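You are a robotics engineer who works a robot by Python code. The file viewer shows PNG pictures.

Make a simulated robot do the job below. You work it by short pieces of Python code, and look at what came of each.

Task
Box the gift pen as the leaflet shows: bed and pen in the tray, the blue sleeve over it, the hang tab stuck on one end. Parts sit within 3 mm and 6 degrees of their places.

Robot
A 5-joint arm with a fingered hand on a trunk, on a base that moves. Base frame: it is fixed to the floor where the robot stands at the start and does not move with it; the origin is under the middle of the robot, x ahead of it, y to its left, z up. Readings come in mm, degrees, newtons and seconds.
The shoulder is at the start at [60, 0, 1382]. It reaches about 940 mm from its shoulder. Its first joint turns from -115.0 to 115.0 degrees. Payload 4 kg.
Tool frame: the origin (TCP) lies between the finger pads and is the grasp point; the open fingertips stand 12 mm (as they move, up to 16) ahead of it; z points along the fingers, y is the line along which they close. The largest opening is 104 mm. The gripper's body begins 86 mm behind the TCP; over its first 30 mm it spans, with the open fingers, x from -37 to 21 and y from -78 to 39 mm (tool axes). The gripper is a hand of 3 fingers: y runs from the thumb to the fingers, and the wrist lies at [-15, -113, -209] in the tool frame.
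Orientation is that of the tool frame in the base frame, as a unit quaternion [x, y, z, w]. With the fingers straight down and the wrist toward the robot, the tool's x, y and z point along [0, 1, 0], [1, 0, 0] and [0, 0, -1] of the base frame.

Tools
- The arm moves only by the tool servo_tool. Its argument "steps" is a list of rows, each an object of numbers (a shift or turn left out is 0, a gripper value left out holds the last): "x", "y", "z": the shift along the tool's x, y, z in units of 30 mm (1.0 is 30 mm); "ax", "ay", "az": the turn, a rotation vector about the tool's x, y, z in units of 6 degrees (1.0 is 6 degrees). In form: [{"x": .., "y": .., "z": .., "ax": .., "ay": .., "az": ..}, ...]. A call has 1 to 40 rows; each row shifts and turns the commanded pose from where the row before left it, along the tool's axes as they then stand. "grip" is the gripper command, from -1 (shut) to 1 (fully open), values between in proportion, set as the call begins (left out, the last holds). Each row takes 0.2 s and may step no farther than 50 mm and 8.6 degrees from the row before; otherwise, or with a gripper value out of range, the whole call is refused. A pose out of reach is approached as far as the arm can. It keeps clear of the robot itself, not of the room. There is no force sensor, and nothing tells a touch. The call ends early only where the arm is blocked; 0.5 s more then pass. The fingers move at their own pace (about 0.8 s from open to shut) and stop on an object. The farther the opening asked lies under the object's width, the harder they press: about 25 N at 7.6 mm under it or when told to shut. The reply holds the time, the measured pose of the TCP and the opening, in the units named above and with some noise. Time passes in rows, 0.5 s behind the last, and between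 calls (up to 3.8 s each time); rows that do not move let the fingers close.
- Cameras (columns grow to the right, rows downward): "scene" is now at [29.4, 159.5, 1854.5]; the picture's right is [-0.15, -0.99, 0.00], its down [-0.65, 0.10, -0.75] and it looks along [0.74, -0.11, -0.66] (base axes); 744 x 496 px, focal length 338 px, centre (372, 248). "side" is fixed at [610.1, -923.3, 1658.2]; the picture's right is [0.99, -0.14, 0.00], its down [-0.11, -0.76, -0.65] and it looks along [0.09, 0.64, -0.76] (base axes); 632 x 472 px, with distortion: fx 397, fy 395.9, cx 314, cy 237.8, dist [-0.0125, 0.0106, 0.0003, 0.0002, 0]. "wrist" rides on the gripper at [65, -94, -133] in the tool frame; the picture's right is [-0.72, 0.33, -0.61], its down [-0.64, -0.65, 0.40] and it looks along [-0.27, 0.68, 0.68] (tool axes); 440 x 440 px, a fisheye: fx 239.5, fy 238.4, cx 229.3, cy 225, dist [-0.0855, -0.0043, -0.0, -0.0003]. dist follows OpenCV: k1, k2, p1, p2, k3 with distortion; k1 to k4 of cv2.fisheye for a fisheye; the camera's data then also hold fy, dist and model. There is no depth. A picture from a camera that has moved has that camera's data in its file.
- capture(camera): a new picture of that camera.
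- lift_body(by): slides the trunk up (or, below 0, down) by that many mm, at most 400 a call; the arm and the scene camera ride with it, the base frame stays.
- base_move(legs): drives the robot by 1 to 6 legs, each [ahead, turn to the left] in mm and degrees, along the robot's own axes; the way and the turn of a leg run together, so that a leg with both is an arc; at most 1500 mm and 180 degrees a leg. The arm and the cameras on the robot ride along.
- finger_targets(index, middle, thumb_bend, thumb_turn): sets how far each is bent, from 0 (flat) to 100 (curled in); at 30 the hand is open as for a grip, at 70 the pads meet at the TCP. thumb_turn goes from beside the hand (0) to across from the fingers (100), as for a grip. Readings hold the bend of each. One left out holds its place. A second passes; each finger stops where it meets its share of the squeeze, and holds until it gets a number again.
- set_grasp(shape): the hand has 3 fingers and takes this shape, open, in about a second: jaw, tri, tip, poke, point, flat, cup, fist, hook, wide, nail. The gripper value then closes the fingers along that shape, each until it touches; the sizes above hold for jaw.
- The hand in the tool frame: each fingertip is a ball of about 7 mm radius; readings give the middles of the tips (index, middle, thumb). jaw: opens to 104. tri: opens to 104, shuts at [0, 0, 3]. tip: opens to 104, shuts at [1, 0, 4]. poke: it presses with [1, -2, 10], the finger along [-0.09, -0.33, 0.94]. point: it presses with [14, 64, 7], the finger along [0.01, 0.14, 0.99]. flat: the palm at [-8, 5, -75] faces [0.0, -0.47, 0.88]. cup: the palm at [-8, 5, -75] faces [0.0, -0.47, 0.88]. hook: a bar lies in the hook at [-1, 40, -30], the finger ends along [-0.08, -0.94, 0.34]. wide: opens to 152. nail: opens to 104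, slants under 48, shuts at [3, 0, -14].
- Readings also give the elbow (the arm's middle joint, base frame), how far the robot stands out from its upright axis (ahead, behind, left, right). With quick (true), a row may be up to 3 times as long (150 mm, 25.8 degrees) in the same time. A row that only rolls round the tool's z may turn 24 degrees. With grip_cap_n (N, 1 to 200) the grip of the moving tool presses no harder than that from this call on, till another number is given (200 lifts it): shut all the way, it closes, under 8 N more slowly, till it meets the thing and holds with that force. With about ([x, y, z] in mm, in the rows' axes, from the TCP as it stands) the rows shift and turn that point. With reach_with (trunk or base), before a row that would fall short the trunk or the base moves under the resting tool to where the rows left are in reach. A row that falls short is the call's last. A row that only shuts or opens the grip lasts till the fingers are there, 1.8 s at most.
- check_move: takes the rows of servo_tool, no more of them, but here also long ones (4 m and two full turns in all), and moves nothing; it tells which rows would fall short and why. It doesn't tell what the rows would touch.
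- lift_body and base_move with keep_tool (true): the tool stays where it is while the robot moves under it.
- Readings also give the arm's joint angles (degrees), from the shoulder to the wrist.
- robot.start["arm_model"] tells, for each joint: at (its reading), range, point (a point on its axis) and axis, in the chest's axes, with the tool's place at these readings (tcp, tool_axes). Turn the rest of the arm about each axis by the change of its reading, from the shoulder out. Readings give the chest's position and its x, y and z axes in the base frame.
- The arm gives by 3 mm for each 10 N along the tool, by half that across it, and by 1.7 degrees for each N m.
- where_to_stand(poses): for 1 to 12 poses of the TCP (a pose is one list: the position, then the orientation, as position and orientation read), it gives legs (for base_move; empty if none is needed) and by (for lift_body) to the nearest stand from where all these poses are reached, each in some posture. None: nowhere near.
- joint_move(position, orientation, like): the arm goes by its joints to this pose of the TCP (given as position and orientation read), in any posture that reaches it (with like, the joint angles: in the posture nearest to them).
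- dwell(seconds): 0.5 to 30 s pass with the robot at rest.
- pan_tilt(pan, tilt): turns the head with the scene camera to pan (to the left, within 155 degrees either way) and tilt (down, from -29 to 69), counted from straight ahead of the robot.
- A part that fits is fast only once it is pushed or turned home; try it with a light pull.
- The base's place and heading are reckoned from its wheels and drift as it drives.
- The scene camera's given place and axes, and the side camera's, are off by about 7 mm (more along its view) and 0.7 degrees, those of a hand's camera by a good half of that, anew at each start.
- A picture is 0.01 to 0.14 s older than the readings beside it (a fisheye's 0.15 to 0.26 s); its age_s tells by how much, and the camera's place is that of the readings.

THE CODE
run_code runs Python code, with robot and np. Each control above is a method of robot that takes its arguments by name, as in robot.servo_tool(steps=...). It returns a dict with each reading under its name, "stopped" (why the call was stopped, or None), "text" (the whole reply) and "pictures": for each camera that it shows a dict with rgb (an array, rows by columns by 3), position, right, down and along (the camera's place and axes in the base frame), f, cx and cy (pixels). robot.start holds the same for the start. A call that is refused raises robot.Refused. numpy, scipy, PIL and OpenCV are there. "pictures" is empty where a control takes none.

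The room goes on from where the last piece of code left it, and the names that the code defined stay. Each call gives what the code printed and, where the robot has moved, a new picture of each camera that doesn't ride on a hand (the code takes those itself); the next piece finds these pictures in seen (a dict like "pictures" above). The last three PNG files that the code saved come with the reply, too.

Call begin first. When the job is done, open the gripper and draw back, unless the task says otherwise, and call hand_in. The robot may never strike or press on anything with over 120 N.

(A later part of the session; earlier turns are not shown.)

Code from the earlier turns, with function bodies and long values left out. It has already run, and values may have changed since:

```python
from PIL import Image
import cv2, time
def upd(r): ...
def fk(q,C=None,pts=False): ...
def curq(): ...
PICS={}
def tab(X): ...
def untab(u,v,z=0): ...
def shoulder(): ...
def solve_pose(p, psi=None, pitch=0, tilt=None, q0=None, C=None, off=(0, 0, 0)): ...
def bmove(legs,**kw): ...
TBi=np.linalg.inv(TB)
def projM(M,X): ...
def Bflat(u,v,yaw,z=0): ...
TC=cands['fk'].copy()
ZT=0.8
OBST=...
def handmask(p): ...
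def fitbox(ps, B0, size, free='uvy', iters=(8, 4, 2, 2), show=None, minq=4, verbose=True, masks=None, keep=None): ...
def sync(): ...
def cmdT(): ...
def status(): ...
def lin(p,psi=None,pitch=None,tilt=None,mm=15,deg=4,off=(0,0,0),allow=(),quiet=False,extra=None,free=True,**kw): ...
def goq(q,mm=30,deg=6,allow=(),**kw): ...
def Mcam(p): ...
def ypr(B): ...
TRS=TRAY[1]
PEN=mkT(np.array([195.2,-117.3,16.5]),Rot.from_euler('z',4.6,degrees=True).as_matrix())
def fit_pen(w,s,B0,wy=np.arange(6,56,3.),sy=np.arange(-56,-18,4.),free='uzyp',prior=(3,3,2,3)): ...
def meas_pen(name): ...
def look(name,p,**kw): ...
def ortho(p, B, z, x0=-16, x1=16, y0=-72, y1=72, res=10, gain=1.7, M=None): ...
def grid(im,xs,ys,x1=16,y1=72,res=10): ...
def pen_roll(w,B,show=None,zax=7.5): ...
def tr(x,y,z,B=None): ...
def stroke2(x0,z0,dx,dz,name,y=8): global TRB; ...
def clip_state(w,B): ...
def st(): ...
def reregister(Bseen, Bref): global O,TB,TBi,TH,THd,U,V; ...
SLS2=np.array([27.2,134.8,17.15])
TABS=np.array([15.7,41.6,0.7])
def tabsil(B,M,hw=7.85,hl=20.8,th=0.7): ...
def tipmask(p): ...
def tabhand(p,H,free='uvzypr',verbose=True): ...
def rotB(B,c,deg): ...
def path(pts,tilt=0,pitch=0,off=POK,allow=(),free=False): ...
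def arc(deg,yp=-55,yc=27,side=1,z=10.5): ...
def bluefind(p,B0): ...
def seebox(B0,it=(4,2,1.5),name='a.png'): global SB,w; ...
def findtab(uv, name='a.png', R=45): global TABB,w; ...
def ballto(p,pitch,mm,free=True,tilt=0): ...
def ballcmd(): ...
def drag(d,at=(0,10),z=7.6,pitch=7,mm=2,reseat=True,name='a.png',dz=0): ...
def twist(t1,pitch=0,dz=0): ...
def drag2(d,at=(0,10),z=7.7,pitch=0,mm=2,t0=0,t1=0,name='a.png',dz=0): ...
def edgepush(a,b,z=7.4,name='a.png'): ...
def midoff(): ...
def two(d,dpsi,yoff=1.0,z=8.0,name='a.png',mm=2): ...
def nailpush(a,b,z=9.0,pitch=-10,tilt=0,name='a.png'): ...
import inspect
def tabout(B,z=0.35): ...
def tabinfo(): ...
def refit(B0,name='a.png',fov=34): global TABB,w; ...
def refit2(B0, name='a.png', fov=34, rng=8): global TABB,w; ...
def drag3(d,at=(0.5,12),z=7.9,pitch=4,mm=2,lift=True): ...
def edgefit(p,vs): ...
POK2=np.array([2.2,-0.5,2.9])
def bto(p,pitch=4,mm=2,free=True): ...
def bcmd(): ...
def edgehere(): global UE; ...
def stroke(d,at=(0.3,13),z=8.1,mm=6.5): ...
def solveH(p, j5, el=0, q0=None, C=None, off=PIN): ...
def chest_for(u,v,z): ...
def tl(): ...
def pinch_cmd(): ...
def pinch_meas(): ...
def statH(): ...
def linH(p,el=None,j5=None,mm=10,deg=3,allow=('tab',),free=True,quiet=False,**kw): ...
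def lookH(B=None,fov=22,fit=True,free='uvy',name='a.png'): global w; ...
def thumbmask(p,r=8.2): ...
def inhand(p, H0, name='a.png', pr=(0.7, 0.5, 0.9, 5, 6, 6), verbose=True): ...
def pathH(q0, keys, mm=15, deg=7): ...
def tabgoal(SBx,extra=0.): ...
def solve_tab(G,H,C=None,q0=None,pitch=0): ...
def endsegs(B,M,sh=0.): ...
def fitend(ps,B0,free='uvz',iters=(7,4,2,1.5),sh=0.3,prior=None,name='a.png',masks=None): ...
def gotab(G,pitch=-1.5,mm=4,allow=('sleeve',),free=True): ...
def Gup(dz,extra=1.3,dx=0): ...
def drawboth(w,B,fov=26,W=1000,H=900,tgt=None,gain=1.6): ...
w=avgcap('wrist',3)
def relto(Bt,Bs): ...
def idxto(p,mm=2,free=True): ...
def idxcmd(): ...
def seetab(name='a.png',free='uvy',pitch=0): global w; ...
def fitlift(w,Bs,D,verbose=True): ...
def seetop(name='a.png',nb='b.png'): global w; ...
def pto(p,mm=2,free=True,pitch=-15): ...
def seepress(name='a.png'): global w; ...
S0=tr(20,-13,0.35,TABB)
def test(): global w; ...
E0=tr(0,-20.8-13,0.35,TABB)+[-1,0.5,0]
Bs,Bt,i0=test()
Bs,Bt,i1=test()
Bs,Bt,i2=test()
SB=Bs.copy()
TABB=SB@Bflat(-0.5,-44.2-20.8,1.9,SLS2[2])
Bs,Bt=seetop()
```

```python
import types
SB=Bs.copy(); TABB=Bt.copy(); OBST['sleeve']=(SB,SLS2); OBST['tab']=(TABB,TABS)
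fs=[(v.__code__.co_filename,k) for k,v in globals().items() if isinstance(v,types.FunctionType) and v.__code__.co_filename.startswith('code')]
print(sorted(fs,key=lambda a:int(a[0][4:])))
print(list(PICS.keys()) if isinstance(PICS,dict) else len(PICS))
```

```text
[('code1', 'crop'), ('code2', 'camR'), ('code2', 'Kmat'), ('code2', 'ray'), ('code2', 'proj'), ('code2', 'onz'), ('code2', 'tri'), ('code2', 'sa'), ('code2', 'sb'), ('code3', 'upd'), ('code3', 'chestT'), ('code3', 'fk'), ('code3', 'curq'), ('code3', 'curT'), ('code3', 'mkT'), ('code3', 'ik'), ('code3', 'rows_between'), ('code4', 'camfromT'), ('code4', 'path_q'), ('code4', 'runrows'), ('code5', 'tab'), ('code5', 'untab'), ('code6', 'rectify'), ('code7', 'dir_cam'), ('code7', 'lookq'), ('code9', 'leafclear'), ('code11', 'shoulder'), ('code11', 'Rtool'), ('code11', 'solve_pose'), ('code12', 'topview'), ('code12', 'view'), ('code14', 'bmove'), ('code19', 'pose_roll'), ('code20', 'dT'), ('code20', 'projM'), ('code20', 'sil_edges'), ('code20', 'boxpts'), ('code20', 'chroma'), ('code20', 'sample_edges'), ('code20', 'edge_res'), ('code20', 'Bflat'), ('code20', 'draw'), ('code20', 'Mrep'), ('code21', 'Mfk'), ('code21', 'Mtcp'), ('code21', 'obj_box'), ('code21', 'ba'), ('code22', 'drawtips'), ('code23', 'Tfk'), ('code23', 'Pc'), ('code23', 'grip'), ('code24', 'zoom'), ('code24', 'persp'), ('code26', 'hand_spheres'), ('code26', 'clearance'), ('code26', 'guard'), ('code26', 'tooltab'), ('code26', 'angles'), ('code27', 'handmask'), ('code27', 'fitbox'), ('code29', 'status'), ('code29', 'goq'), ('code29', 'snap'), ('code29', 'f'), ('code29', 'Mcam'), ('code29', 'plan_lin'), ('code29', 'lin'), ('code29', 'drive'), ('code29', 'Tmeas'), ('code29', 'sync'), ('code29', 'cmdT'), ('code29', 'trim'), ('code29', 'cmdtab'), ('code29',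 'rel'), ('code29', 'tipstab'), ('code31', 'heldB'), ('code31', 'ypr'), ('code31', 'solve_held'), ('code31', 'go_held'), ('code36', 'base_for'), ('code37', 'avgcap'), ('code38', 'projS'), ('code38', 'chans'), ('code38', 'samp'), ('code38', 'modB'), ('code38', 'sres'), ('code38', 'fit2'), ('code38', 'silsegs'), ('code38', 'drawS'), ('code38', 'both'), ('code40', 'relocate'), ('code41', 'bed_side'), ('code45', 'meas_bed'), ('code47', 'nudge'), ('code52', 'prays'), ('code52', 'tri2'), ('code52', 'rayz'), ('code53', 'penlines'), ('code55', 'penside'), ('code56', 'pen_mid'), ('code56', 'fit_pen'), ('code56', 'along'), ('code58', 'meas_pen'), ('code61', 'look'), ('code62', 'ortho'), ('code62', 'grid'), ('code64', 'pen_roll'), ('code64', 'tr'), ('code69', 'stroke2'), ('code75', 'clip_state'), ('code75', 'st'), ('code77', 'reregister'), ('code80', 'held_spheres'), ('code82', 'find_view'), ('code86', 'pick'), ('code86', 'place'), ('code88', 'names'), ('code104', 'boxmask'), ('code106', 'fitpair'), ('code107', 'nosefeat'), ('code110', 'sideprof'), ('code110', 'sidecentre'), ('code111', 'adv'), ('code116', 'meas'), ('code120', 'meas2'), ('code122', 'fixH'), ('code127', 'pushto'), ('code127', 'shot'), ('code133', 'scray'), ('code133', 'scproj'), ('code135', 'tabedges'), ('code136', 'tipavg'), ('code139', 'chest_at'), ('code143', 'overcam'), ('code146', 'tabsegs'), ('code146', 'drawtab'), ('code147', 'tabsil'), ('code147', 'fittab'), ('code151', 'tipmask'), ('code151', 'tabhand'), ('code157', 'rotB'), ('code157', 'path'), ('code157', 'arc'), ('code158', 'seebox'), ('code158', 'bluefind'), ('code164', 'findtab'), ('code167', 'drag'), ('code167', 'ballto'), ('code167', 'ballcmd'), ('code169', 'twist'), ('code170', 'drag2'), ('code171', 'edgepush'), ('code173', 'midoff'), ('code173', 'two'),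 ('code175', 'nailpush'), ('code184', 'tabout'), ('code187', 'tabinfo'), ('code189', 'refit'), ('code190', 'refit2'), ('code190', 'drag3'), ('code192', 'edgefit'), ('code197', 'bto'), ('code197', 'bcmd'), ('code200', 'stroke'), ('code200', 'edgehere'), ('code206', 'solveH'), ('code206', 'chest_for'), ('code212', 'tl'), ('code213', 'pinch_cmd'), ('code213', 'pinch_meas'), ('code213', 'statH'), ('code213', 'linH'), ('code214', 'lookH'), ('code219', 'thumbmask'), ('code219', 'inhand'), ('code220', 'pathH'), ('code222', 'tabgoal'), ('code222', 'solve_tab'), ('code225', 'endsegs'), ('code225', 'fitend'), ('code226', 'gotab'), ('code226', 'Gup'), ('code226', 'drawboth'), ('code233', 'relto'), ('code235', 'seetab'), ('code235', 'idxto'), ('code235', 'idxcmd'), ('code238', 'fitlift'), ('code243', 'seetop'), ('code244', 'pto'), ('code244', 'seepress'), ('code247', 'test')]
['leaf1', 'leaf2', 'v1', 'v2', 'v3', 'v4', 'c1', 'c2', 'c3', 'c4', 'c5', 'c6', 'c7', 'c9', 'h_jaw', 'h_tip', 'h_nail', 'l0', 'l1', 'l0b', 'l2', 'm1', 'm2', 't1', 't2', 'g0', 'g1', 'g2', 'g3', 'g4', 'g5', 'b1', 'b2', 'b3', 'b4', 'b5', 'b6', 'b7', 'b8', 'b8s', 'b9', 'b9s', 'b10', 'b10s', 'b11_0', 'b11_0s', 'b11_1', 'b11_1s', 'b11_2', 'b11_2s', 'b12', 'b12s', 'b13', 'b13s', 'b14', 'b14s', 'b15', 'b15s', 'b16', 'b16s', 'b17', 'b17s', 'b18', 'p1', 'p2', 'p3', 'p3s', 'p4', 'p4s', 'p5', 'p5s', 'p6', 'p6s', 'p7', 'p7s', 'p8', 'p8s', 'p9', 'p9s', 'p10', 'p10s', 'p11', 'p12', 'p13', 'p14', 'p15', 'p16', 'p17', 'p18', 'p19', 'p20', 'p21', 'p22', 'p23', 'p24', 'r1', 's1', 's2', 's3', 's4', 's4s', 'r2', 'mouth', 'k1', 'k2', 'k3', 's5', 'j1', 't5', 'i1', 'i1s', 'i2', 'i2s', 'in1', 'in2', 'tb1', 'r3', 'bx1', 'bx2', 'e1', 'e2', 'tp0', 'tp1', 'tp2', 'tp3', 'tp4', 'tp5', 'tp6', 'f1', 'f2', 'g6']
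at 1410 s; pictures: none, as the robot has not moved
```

```python
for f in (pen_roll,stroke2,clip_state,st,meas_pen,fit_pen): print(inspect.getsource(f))
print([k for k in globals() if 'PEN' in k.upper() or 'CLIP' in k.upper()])
ims=[]
for k in ('leaf1','leaf2','l0','l1','l0b','l2'):
    p=PICS[k]; ims.append(cv2.resize(p['rgb'],(600,600)))
Image.fromarray(np.vstack([np.hstack(ims[:3]),np.hstack(ims[3:])])).save('a.png')
ims=[cv2.resize(PICS['p%d'%i]['rgb'],(440,440)) for i in range(11,23)]
Image.fromarray(np.vstack([np.hstack(ims[i:i+4]) for i in (0,4,8)])).save('b.png')
```

```text
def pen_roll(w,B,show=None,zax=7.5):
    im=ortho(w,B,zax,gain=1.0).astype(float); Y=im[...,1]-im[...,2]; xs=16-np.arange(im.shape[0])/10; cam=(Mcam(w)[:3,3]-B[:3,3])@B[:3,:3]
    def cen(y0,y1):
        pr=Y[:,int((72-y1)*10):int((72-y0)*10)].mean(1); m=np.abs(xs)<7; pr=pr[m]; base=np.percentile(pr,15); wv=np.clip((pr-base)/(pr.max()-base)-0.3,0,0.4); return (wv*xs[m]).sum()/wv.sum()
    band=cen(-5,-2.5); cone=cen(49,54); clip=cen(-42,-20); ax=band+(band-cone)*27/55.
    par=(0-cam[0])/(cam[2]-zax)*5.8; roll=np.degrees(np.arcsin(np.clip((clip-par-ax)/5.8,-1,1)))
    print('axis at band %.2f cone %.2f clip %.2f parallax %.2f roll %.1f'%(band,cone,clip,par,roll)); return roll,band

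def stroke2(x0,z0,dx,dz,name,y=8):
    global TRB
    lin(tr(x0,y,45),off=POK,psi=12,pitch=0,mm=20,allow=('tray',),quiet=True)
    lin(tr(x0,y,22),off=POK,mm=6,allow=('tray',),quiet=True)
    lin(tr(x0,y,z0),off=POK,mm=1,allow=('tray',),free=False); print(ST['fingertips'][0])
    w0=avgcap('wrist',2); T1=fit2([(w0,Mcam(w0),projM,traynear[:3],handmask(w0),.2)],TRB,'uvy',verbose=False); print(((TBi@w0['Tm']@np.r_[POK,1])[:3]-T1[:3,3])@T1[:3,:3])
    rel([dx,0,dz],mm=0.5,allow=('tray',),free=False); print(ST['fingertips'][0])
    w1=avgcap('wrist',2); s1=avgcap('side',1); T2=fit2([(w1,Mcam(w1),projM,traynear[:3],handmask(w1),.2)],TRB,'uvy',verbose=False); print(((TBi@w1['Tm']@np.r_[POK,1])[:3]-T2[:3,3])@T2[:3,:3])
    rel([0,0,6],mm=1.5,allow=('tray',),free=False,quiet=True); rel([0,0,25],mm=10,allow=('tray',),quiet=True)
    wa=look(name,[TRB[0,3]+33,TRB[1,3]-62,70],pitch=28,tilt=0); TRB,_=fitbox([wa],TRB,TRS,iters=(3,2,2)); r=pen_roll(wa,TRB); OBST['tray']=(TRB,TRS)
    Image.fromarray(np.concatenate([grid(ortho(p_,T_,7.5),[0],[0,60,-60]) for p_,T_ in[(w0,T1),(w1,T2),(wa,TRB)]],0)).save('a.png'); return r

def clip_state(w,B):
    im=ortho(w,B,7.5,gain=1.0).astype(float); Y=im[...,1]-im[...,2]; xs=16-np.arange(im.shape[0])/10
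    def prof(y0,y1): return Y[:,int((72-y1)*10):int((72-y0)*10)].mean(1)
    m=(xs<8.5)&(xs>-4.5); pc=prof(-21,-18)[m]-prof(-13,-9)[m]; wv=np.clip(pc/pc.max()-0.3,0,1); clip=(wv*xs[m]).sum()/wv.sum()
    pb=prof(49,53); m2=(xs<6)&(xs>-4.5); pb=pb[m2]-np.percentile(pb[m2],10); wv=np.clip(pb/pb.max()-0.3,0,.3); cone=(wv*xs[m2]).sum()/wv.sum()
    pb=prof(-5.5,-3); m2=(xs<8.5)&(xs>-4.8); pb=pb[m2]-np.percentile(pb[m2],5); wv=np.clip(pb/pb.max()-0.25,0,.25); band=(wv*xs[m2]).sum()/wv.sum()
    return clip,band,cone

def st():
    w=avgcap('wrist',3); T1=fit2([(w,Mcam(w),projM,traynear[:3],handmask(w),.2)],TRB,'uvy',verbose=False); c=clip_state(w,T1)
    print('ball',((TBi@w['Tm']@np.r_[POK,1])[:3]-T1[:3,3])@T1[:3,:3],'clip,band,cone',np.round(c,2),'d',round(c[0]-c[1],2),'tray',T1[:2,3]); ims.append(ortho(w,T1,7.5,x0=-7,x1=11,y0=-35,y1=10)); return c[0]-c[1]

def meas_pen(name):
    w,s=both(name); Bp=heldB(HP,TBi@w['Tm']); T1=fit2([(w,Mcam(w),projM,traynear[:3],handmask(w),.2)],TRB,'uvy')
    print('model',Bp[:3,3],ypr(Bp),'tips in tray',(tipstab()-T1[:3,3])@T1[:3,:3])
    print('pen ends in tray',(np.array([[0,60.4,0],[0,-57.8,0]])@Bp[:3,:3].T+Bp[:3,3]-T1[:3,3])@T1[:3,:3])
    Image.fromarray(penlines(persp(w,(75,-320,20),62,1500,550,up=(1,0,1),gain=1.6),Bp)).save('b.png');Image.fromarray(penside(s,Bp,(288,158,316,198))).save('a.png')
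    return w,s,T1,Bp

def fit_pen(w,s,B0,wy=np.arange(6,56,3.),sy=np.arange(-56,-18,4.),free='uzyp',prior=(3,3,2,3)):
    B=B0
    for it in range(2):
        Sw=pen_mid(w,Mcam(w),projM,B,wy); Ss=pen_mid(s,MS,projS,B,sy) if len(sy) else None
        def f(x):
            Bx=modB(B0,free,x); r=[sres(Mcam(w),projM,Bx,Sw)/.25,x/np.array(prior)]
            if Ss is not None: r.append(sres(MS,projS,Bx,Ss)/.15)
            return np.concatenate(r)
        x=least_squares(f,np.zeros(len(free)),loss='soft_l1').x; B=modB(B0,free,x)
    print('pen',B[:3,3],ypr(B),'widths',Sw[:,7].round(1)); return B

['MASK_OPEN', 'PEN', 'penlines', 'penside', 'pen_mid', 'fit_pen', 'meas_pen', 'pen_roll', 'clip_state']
at 1410 s; pictures: a.png, b.png
```

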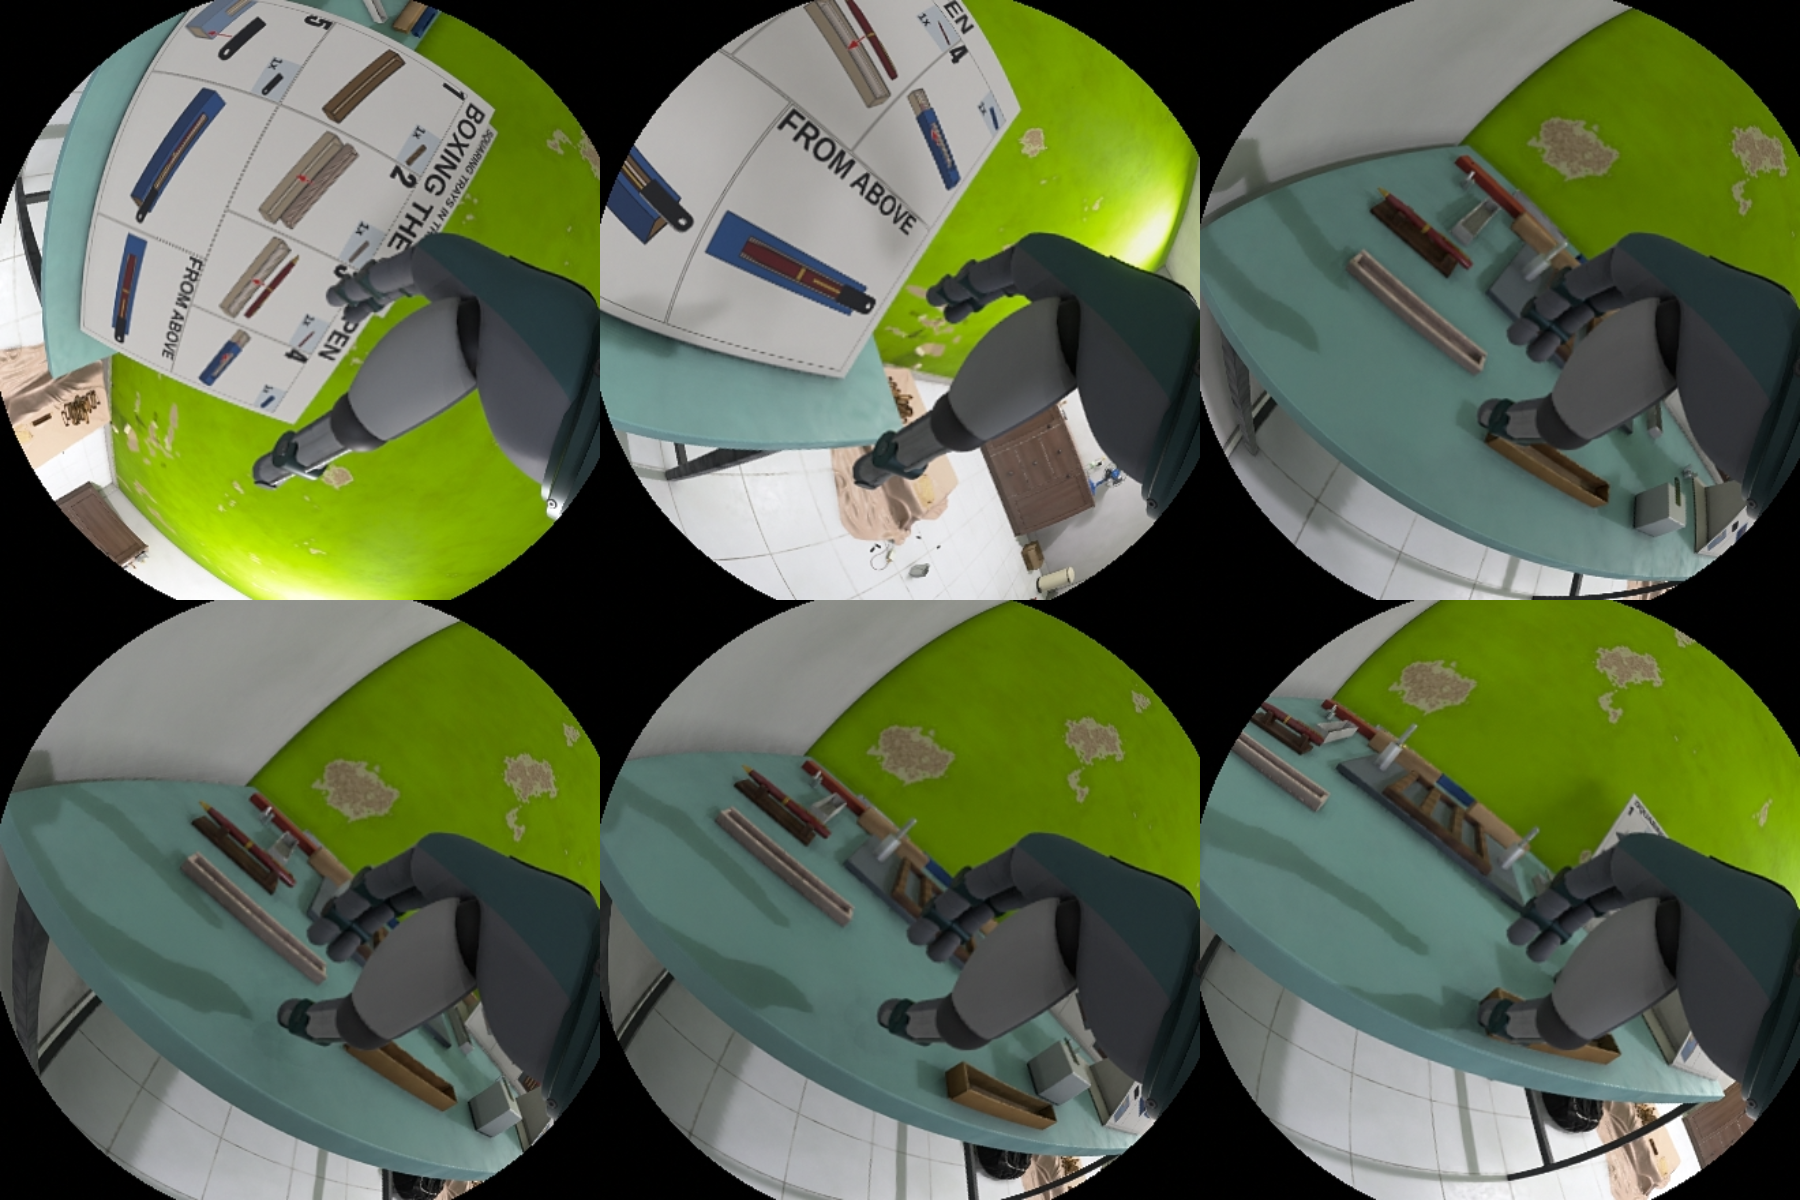

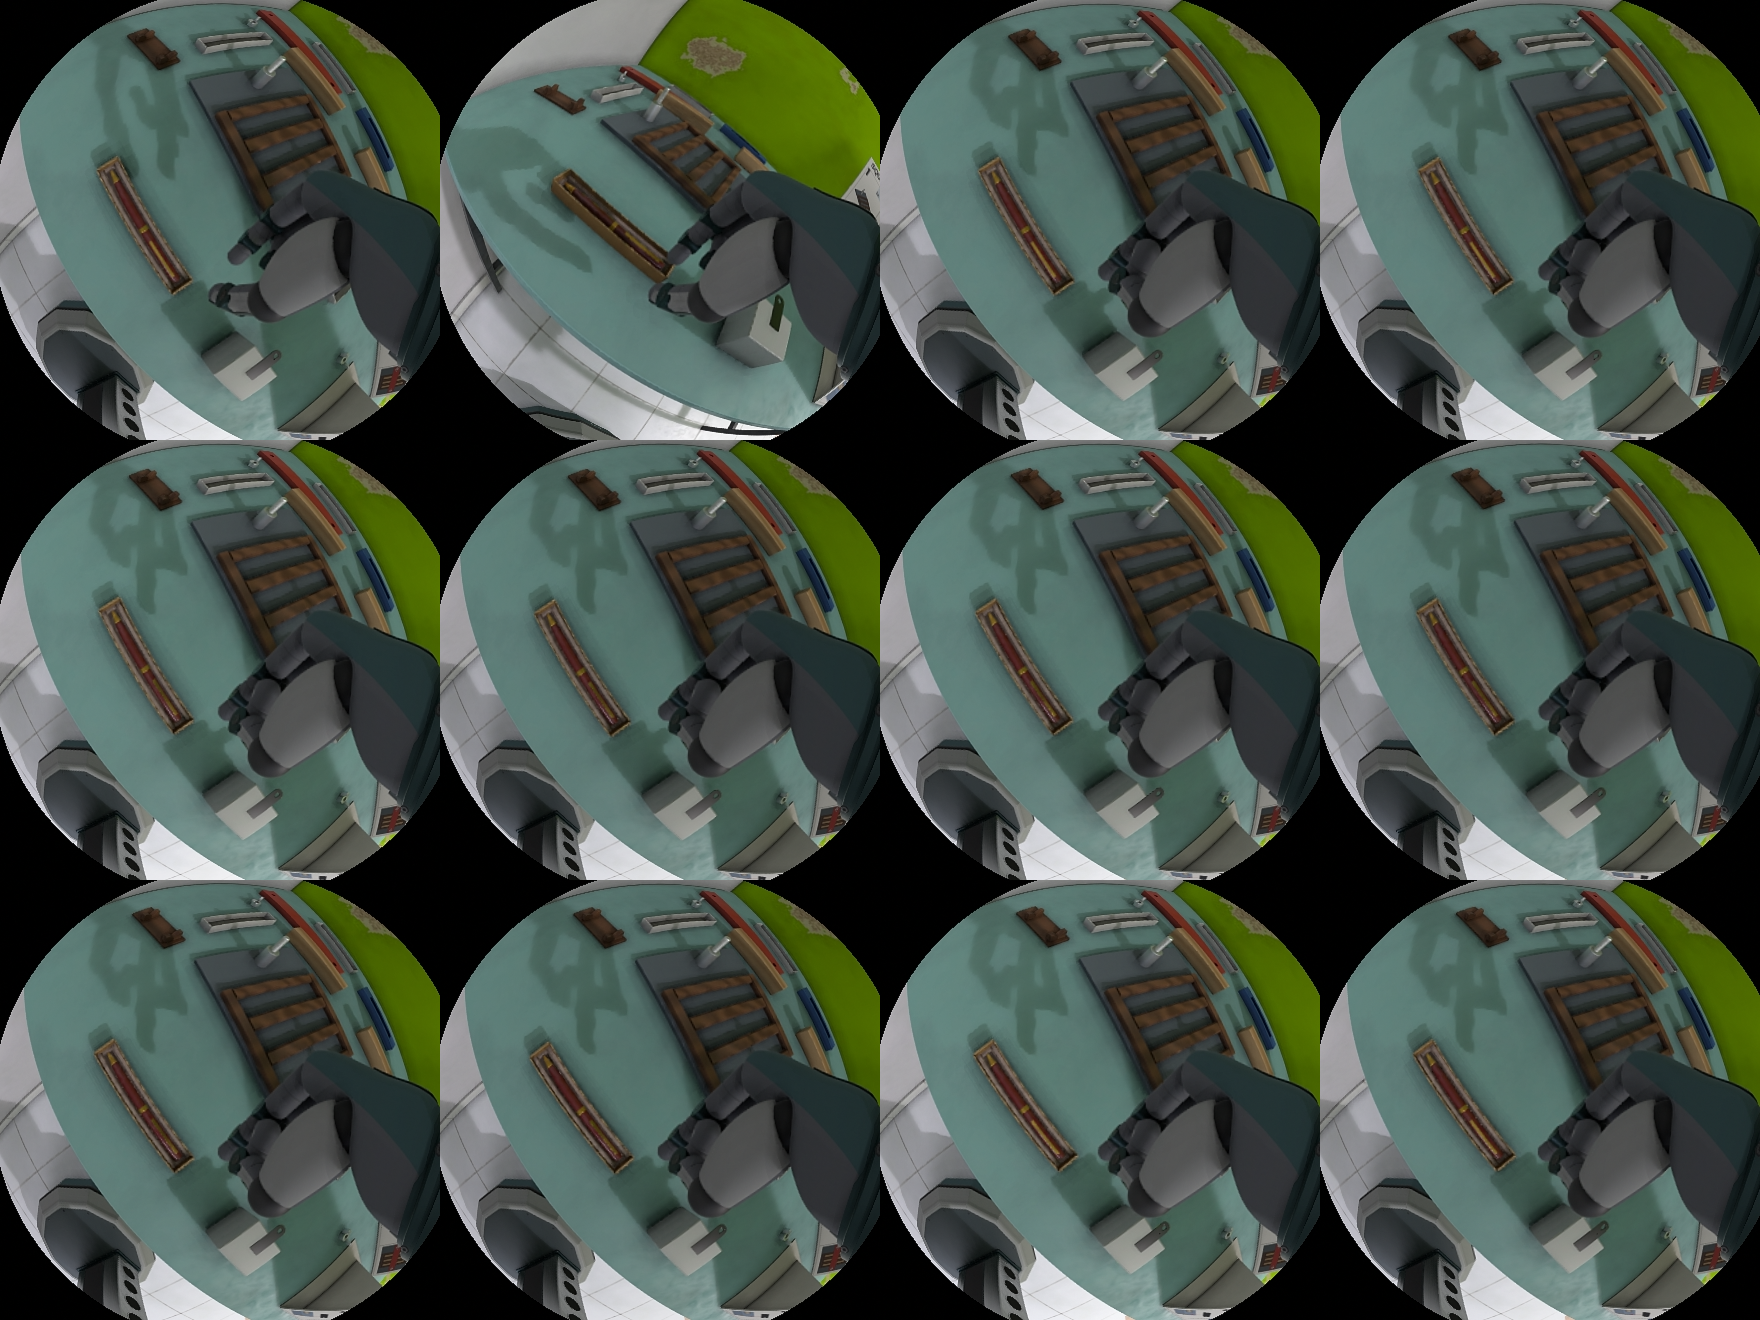

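```python
print(TRS,PEN if np.size(PEN)<20 else 'arr')
rows=[]
for i in [11]+list(range(13,25)):
    p=PICS['p%d'%i]; best=None
    # start: the brown/red blob
    im=p['rgb'].astype(float); M=Mcam(p)
    du,dv=np.meshgrid(np.arange(20,140,2.),np.arange(-400,-240,2.)); C=np.c_[du.ravel(),dv.ravel()]; q=np.clip(np.round(projM(M,np.c_[C,np.full(len(C),12.)])).astype(int),0,439)
    red=((im[q[:,1],q[:,0],0]-im[q[:,1],q[:,0],1])>8)&~handmask(p)[q[:,1],q[:,0]]; P=C[red]; c=P.mean(0); ax=np.linalg.svd(P-c)[2][0]; ax*=np.sign(ax[1])
    B0=Bflat(c[0],c[1],np.degrees(np.arctan2(ax[1],ax[0]))-90,ZT); B,_=fitbox([p],B0,TRS,iters=(8,4,2,2),verbose=False)
    print(i,round(p['st']['t']),B[:2,3].round(1),ypr(B)[0].round(1),end=' '); pen_roll(p,B)
    rows.append(grid(ortho(p,B,7.5,-13,13,-68,68,res=6.5),[0],[],x1=13,y1=68,res=6.5))
rows.append(rows[0]*0); Image.fromarray(np.hstack([np.vstack(rows[:7]),np.vstack(rows[7:])])).save('a.png')
```

```text
[ 24.  134.3  15.1] [[   1.     -0.08    0.    195.2 ]
 [   0.08    1.      0.   -117.3 ]
 [   0.      0.      1.     16.5 ]
 [   0.      0.      0.      1.  ]]
11 253 [  76.3 -313.9] 1.8 axis at band 0.63 cone 0.83 clip -0.25 parallax 0.23 roll -10.1
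13 268 [  75.9 -313.3] 1.9 axis at band 0.53 cone 0.57 clip -0.40 parallax 0.27 roll -11.8
14 279 [  75.8 -314.3] 1.8 axis at band -0.14 cone -0.38 clip -0.88 parallax 0.23 roll -10.9
15 292 [  75.9 -314.1] 1.7 axis at band 0.46 cone 0.27 clip 2.08 parallax 0.26 roll 12.7
16 303 [  72.9 -313.7] 2.4 axis at band 0.06 cone -0.02 clip 1.56 parallax 0.13 roll 13.2
17 314 [  71.7 -314.7] 3.2 axis at band -0.02 cone -0.15 clip 1.46 parallax 0.21 roll 12.1
18 325 [  70.9 -314.8] 3.1 axis at band -0.09 cone -0.11 clip 1.50 parallax 0.23 roll 13.4
19 336 [  67.9 -315.1] 4.6 axis at band 0.87 cone 0.76 clip 2.56 parallax 0.18 roll 14.6
20 347 [  64.  -315.8] 7.0 axis at band 1.07 cone 0.96 clip 2.64 parallax 0.15 roll 13.6
21 357 [  63.9 -315.2] 7.0 axis at band 0.36 cone 0.36 clip -0.56 parallax 0.25 roll -11.6
22 368 [  64.  -315.3] 6.6 axis at band 0.49 cone 0.49 clip -0.41 parallax 0.24 roll -11.2
23 378 [  63.6 -315.6] 6.6 axis at band 0.45 cone 0.42 clip -0.41 parallax 0.24 roll -11.1
24 389 [  64.9 -315.1] 6.5 axis at band 0.44 cone 0.52 clip -0.35 parallax 0.28 roll -10.2
at 1410 s; pictures: a.png
```

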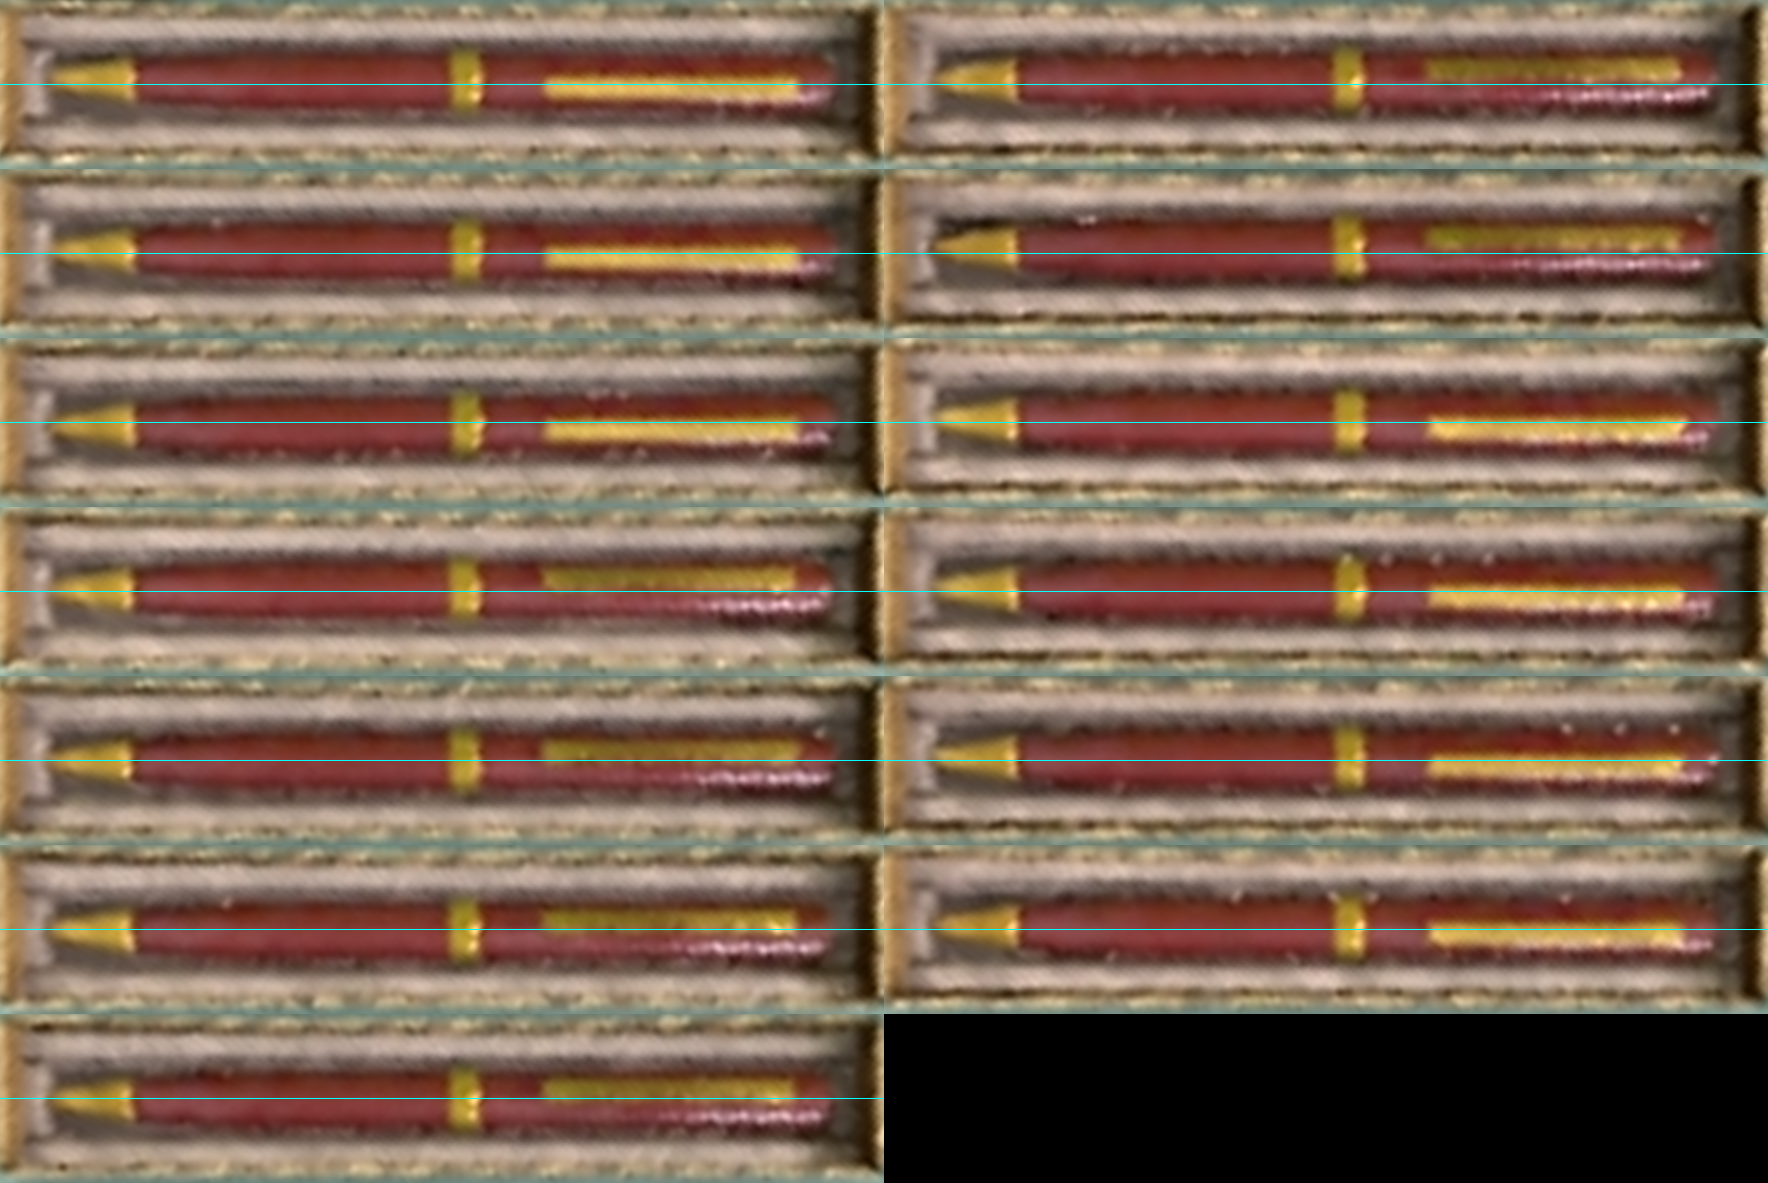

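```python
E0=tr(0,-20.8-12,0.35,TABB)+[-1.5,0.3,0]; print(E0)
pto(E0+[0,-10,35],mm=10); pto(E0+[0,0,15],mm=5); pto(E0,mm=3)
pto(E0+[16,0,0],mm=1.2,free=False)
SB[:3,3]+=SB[:3,1]*11; TABB=SB@Bflat(-0.6,-44.1-20.8,1.7,SLS2[2]); Bs,Bt,i1=test()
Image.fromarray(i1).save('a.png')
```

```text
[ -24.99 -393.67   18.3 ]
ball [ -23.7 -403.4   53.3] rigid [ -24.8 -402.8   53.5] cmd [ -25.  -403.7   53.3] [1.2, 0.9, 3.1]
ball [ -23.5 -393.4   32.3] rigid [ -24.6 -392.8   32.5] cmd [ -25.  -393.7   33.3] [1.2, 0.9, 3.1]
ball [ -24.1 -393.5   19.1] rigid [ -25.2 -392.9   19.4] cmd [ -25.  -393.7   18.3] [1.2, 0.9, 3.1]
ball [  -6.5 -393.7   18. ] rigid [  -7.6 -393.2   18.2] cmd [  -9.  -393.7   18.3] [1.2, 0.9, 3.1]
sleeve yaw -91.57 near end [  16.4 -393.1] tab in sleeve: x -0.5, square end y -43.5, yaw 1.9
   ball in tab [  0.9 -26.5  -0.5]
at 1418 s; pictures: scene, side, a.png
```

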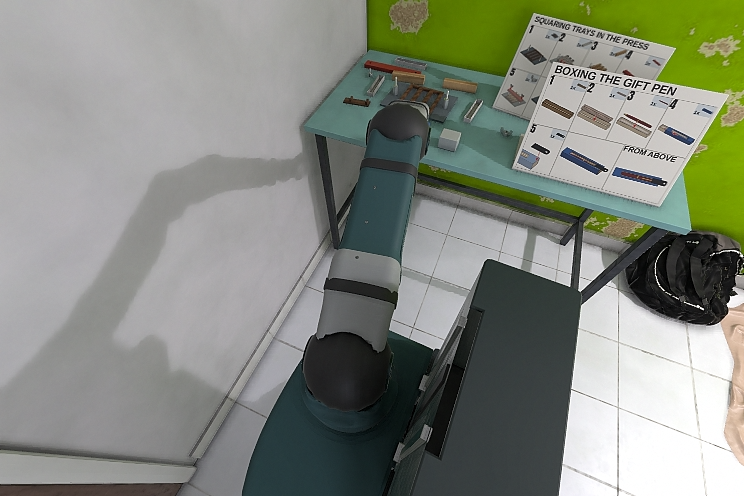

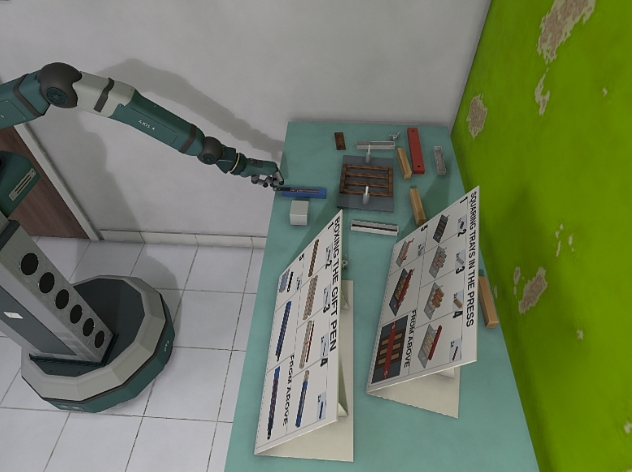

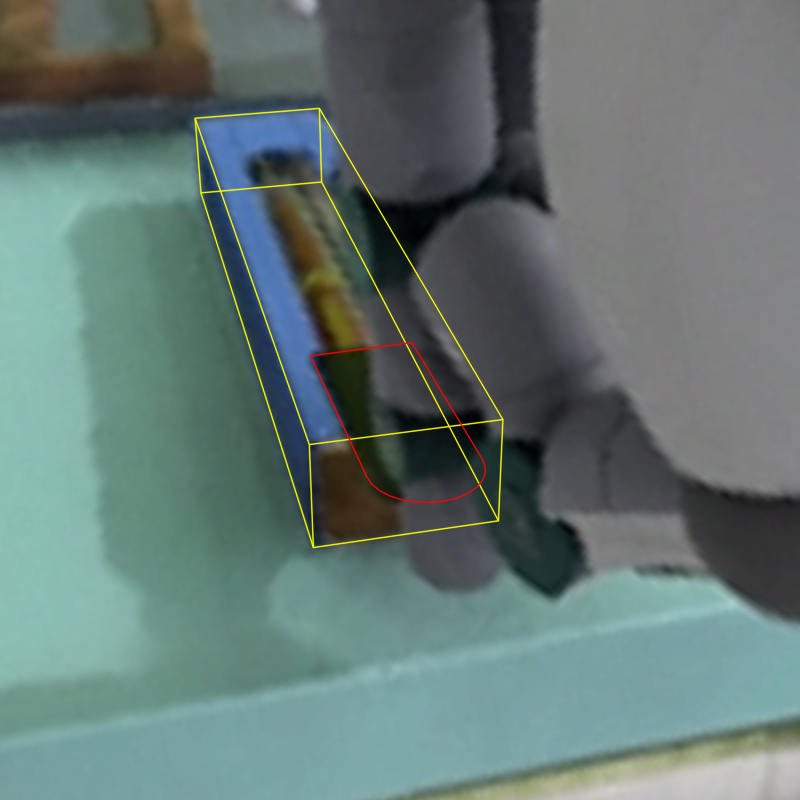

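```python
pto(E0+[29,0.5,0],mm=1.2,free=False)
pto(E0+[21,0.5,0],mm=2,free=False); pto(E0+[19,-10,38],mm=6)
SB=Bs.copy(); SB[:3,3]+=SB[:3,1]*13; TABB=SB@Bflat(-0.6,-44.1-20.8,1.7,SLS2[2]); OBST['sleeve']=(SB,SLS2); OBST['tab']=(TABB,TABS)
lin([45,-435,75],tilt=0,pitch=-8,off=POK2,mm=12)
Bs,Bt=seetop()
Image.fromarray(w['rgb']).resize((880,880)).save('c.png')
```

```text
ball [   5.5 -393.    18.2] rigid [   4.4 -392.4   18.4] cmd [   4.  -393.2   18.3] [1.2, 0.9, 3.1]
ball [  -2.4 -393.    18.5] rigid [  -3.5 -392.5   18.7] cmd [  -4.  -393.2   18.3] [1.2, 0.9, 3.1]
ball [  -3.6 -403.6   57.2] rigid [  -4.7 -403.1   57.4] cmd [  -6.  -403.7   56.3] [1.2, 0.9, 3.1]
t 1426.0 tcp [  45.26 -436.25   76.73] ang [ 6.14 -7.82  0.02] | cmd [  45.31 -436.99   77.7 ] q [81.5 73.1 36.9 25.2  0. ] gap 0.1
fit [  96.94 -395.49    0.8 ] yaw,pitch,roll [-92.05   0.     0.  ] size [ 27.2  134.8   17.15] n 147 med|e| 0.21
tab in sleeve: x -0.6, square end y -43.4, yaw 1.5
at 1426 s; pictures: scene, side, a.png, b.png, c.png
```

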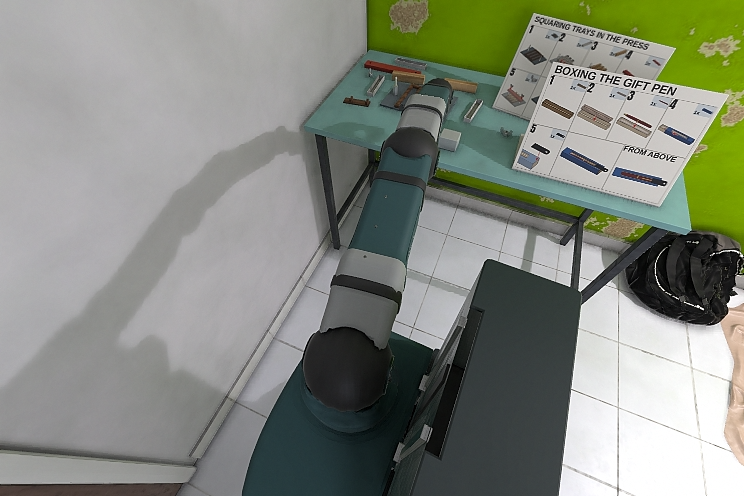

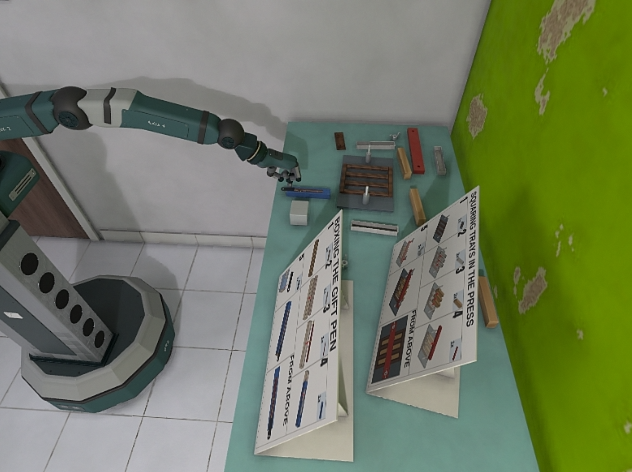

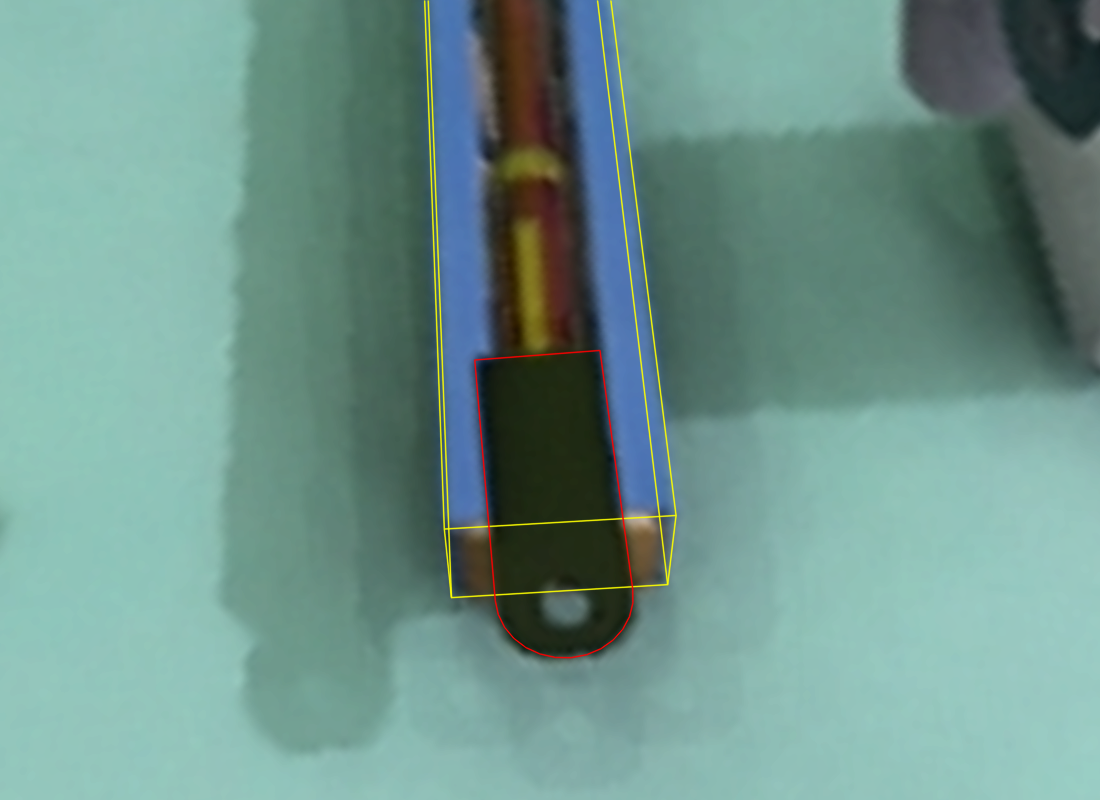

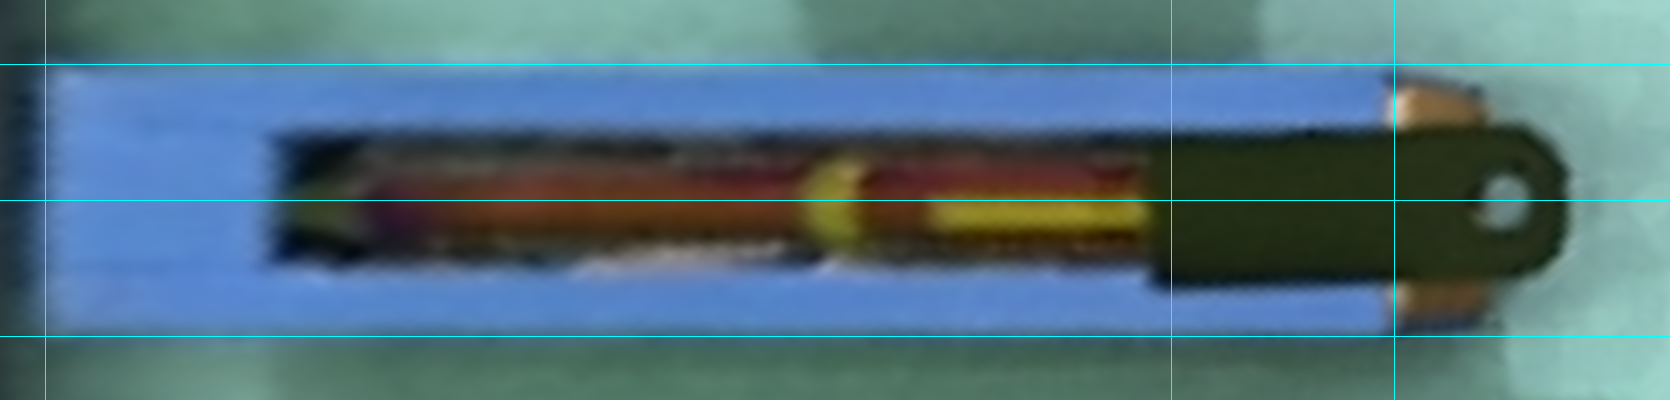

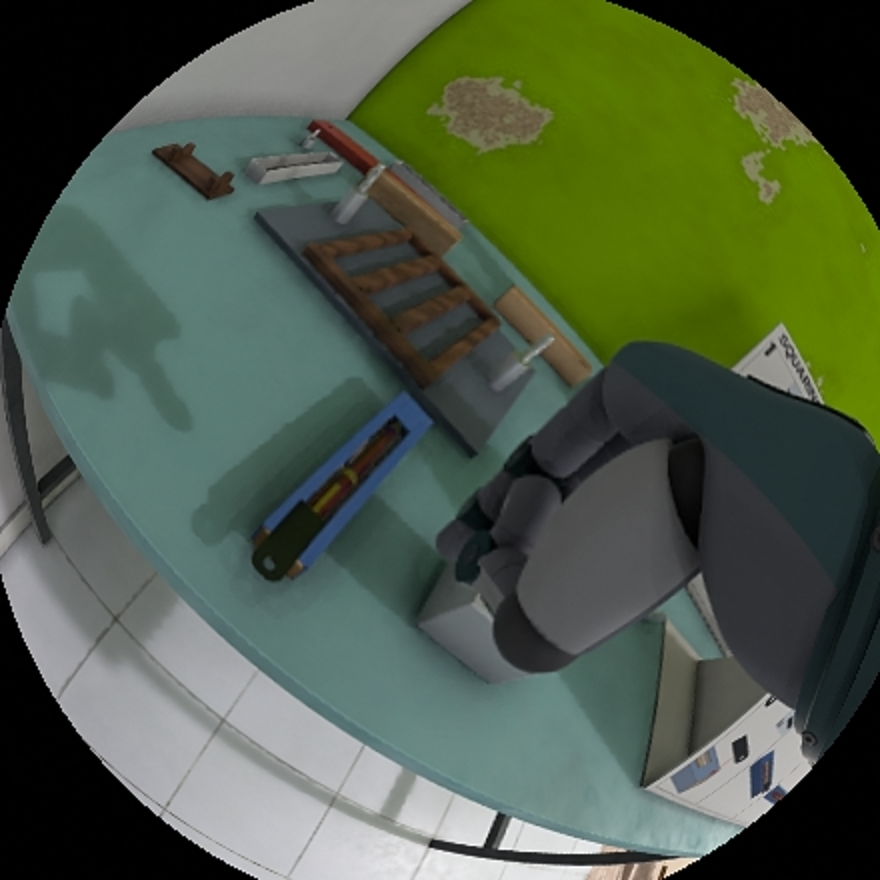

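```python
SB=Bs.copy(); SB[:3,3]+=SB[:3,1]*0.8; TABB=SB@Bflat(-0.6,-44.1-20.8,1.6,SLS2[2]); OBST['sleeve']=(SB,SLS2); OBST['tab']=(TABB,TABS)
lin([-60,-450,130],tilt=0,pitch=-8,off=POK2,mm=20)
upd(robot.lift_body(by=350)); sync()
goq([85.7,29.4,144.5,-30.9,0],mm=35); print(tab(shoulder()))
bmove([[0,-87],[440,0],[0,89]]); upd(robot.dwell(seconds=0.5)); sync(); status()
```

```text
t 1428.2 tcp [ -58.67 -452.21  133.86] ang [ 5.93 -8.22 -0.15] | cmd [ -59.48 -452.19  133.12] q [81.9 45.2 81.1  8.5 -0.2] gap 0.1
t 1435.6 tcp [-385.92 -509.9   359.7 ] ang [ 1.74 -0.21  0.25] | cmd [-385.92 -509.9   359.7 ] q [ 85.6  29.4 144.7 -31.3   0.4] gap 0.1
[-773.04 -539.53  640.4 ]
base tab [-336.19 -598.3 ] hd 89.77609217934952 shoulder [-335.13 -538.3   640.5 ] tcp [  49.67 -493.58  360.4 ]
t 1446.1 tcp [  50.14 -493.35  360.61] ang [ 3.96 -0.09  0.24] | cmd [  50.14 -493.35  360.61] q [ 85.6  29.3 144.6 -31.    0.4] gap 0.1
at 1446 s; pictures: scene, side
```

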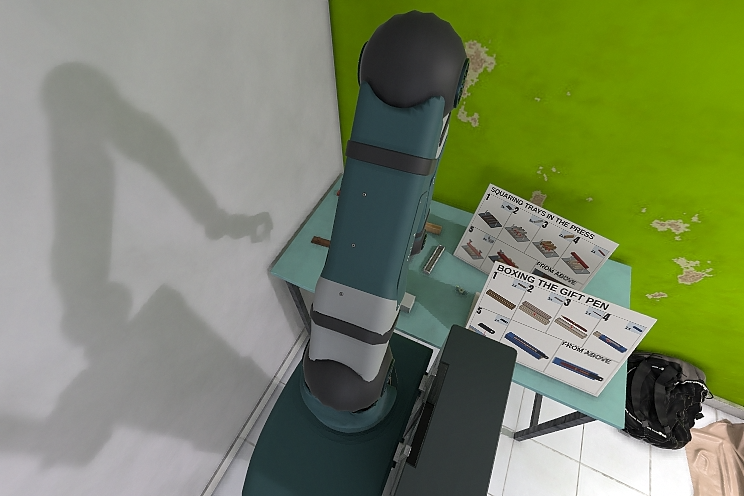

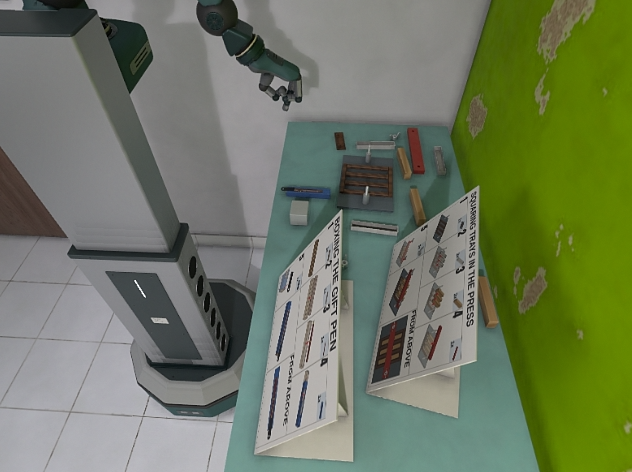

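```python
upd(robot.lift_body(by=-190)); sync()
wa=look('z0',[75,-455,130],pitch=20,tilt=0); Bs,_=fitbox([wa],bluefind(wa,SB),SLS2,iters=(6,4,2,1.5)); reregister(Bs,SB); sync()
def camover(pt,z,pitch,name):
    p=np.array([pt[0]+60,pt[1]-60,z],float)
    for i in range(3):
        q,_,e=solve_pose(untab(*p),tilt=0,pitch=pitch,q0=curq()); c=(TBi@fk(q)@TC)[:3,3]; p[:2]+=np.array(pt[:2])-c[:2]
    return look(name,p,tilt=0,pitch=pitch)
wn=camover(tr(0,-67.4,0,SB),68,18,'z1'); Bn,_=fitbox([wn],SB,SLS2,iters=(4,2,1.5)); print('cam in box',(np.linalg.inv(Bn)@Mcam(wn))[:3,3])
i1=grid(ortho(wn,Bn,SLS2[2],-18,18,-90,-35,res=24,gain=1.9),[],[-67.4,-68.4,-69.4,-70.4],x1=18,y1=-35,res=24); i1[100:760]=ortho(wn,Bn,SLS2[2],-18,18,-90,-35,res=24,gain=1.9)[100:760]
Image.fromarray(i1).save('a.png')
Image.fromarray(grid(ortho(wn,Bn,SLS2[2],-20,20,-95,72,res=10,gain=1.8),[0],[-67.4,-45.1,45.1,67.4],x1=20,y1=72)).save('b.png')
```

```text
t 1450.6 tcp [  73.3  -455.31  129.82] ang [ 9.21 20.08 -0.01] | cmd [  74.15 -455.16  129.91] q [ 80.6  38.5 124.5   0.1   0.1] gap 0.1
fit [  95.17 -403.46    0.8 ] yaw,pitch,roll [-92.57   0.     0.  ] size [ 27.2  134.8   17.15] n 157 med|e| 0.19
frame moved [-2.57 -7.95  0.  ] -0.5206342733773689
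t 1452.2 tcp [  90.3  -453.24   67.48] ang [ 8.98 18.01 -0.02] | cmd [  89.48 -452.29   67.74] q [ 81.5  49.5 119.9  -8.4  -0.1] gap 0.1
fit [  96.38 -396.42    0.8 ] yaw,pitch,roll [-92.09   0.     0.  ] size [ 27.2  134.8   17.15] n 146 med|e| 0.23
cam in box [  0.85 -64.27 215.03]
at 1453 s; pictures: scene, side, a.png, b.png
```

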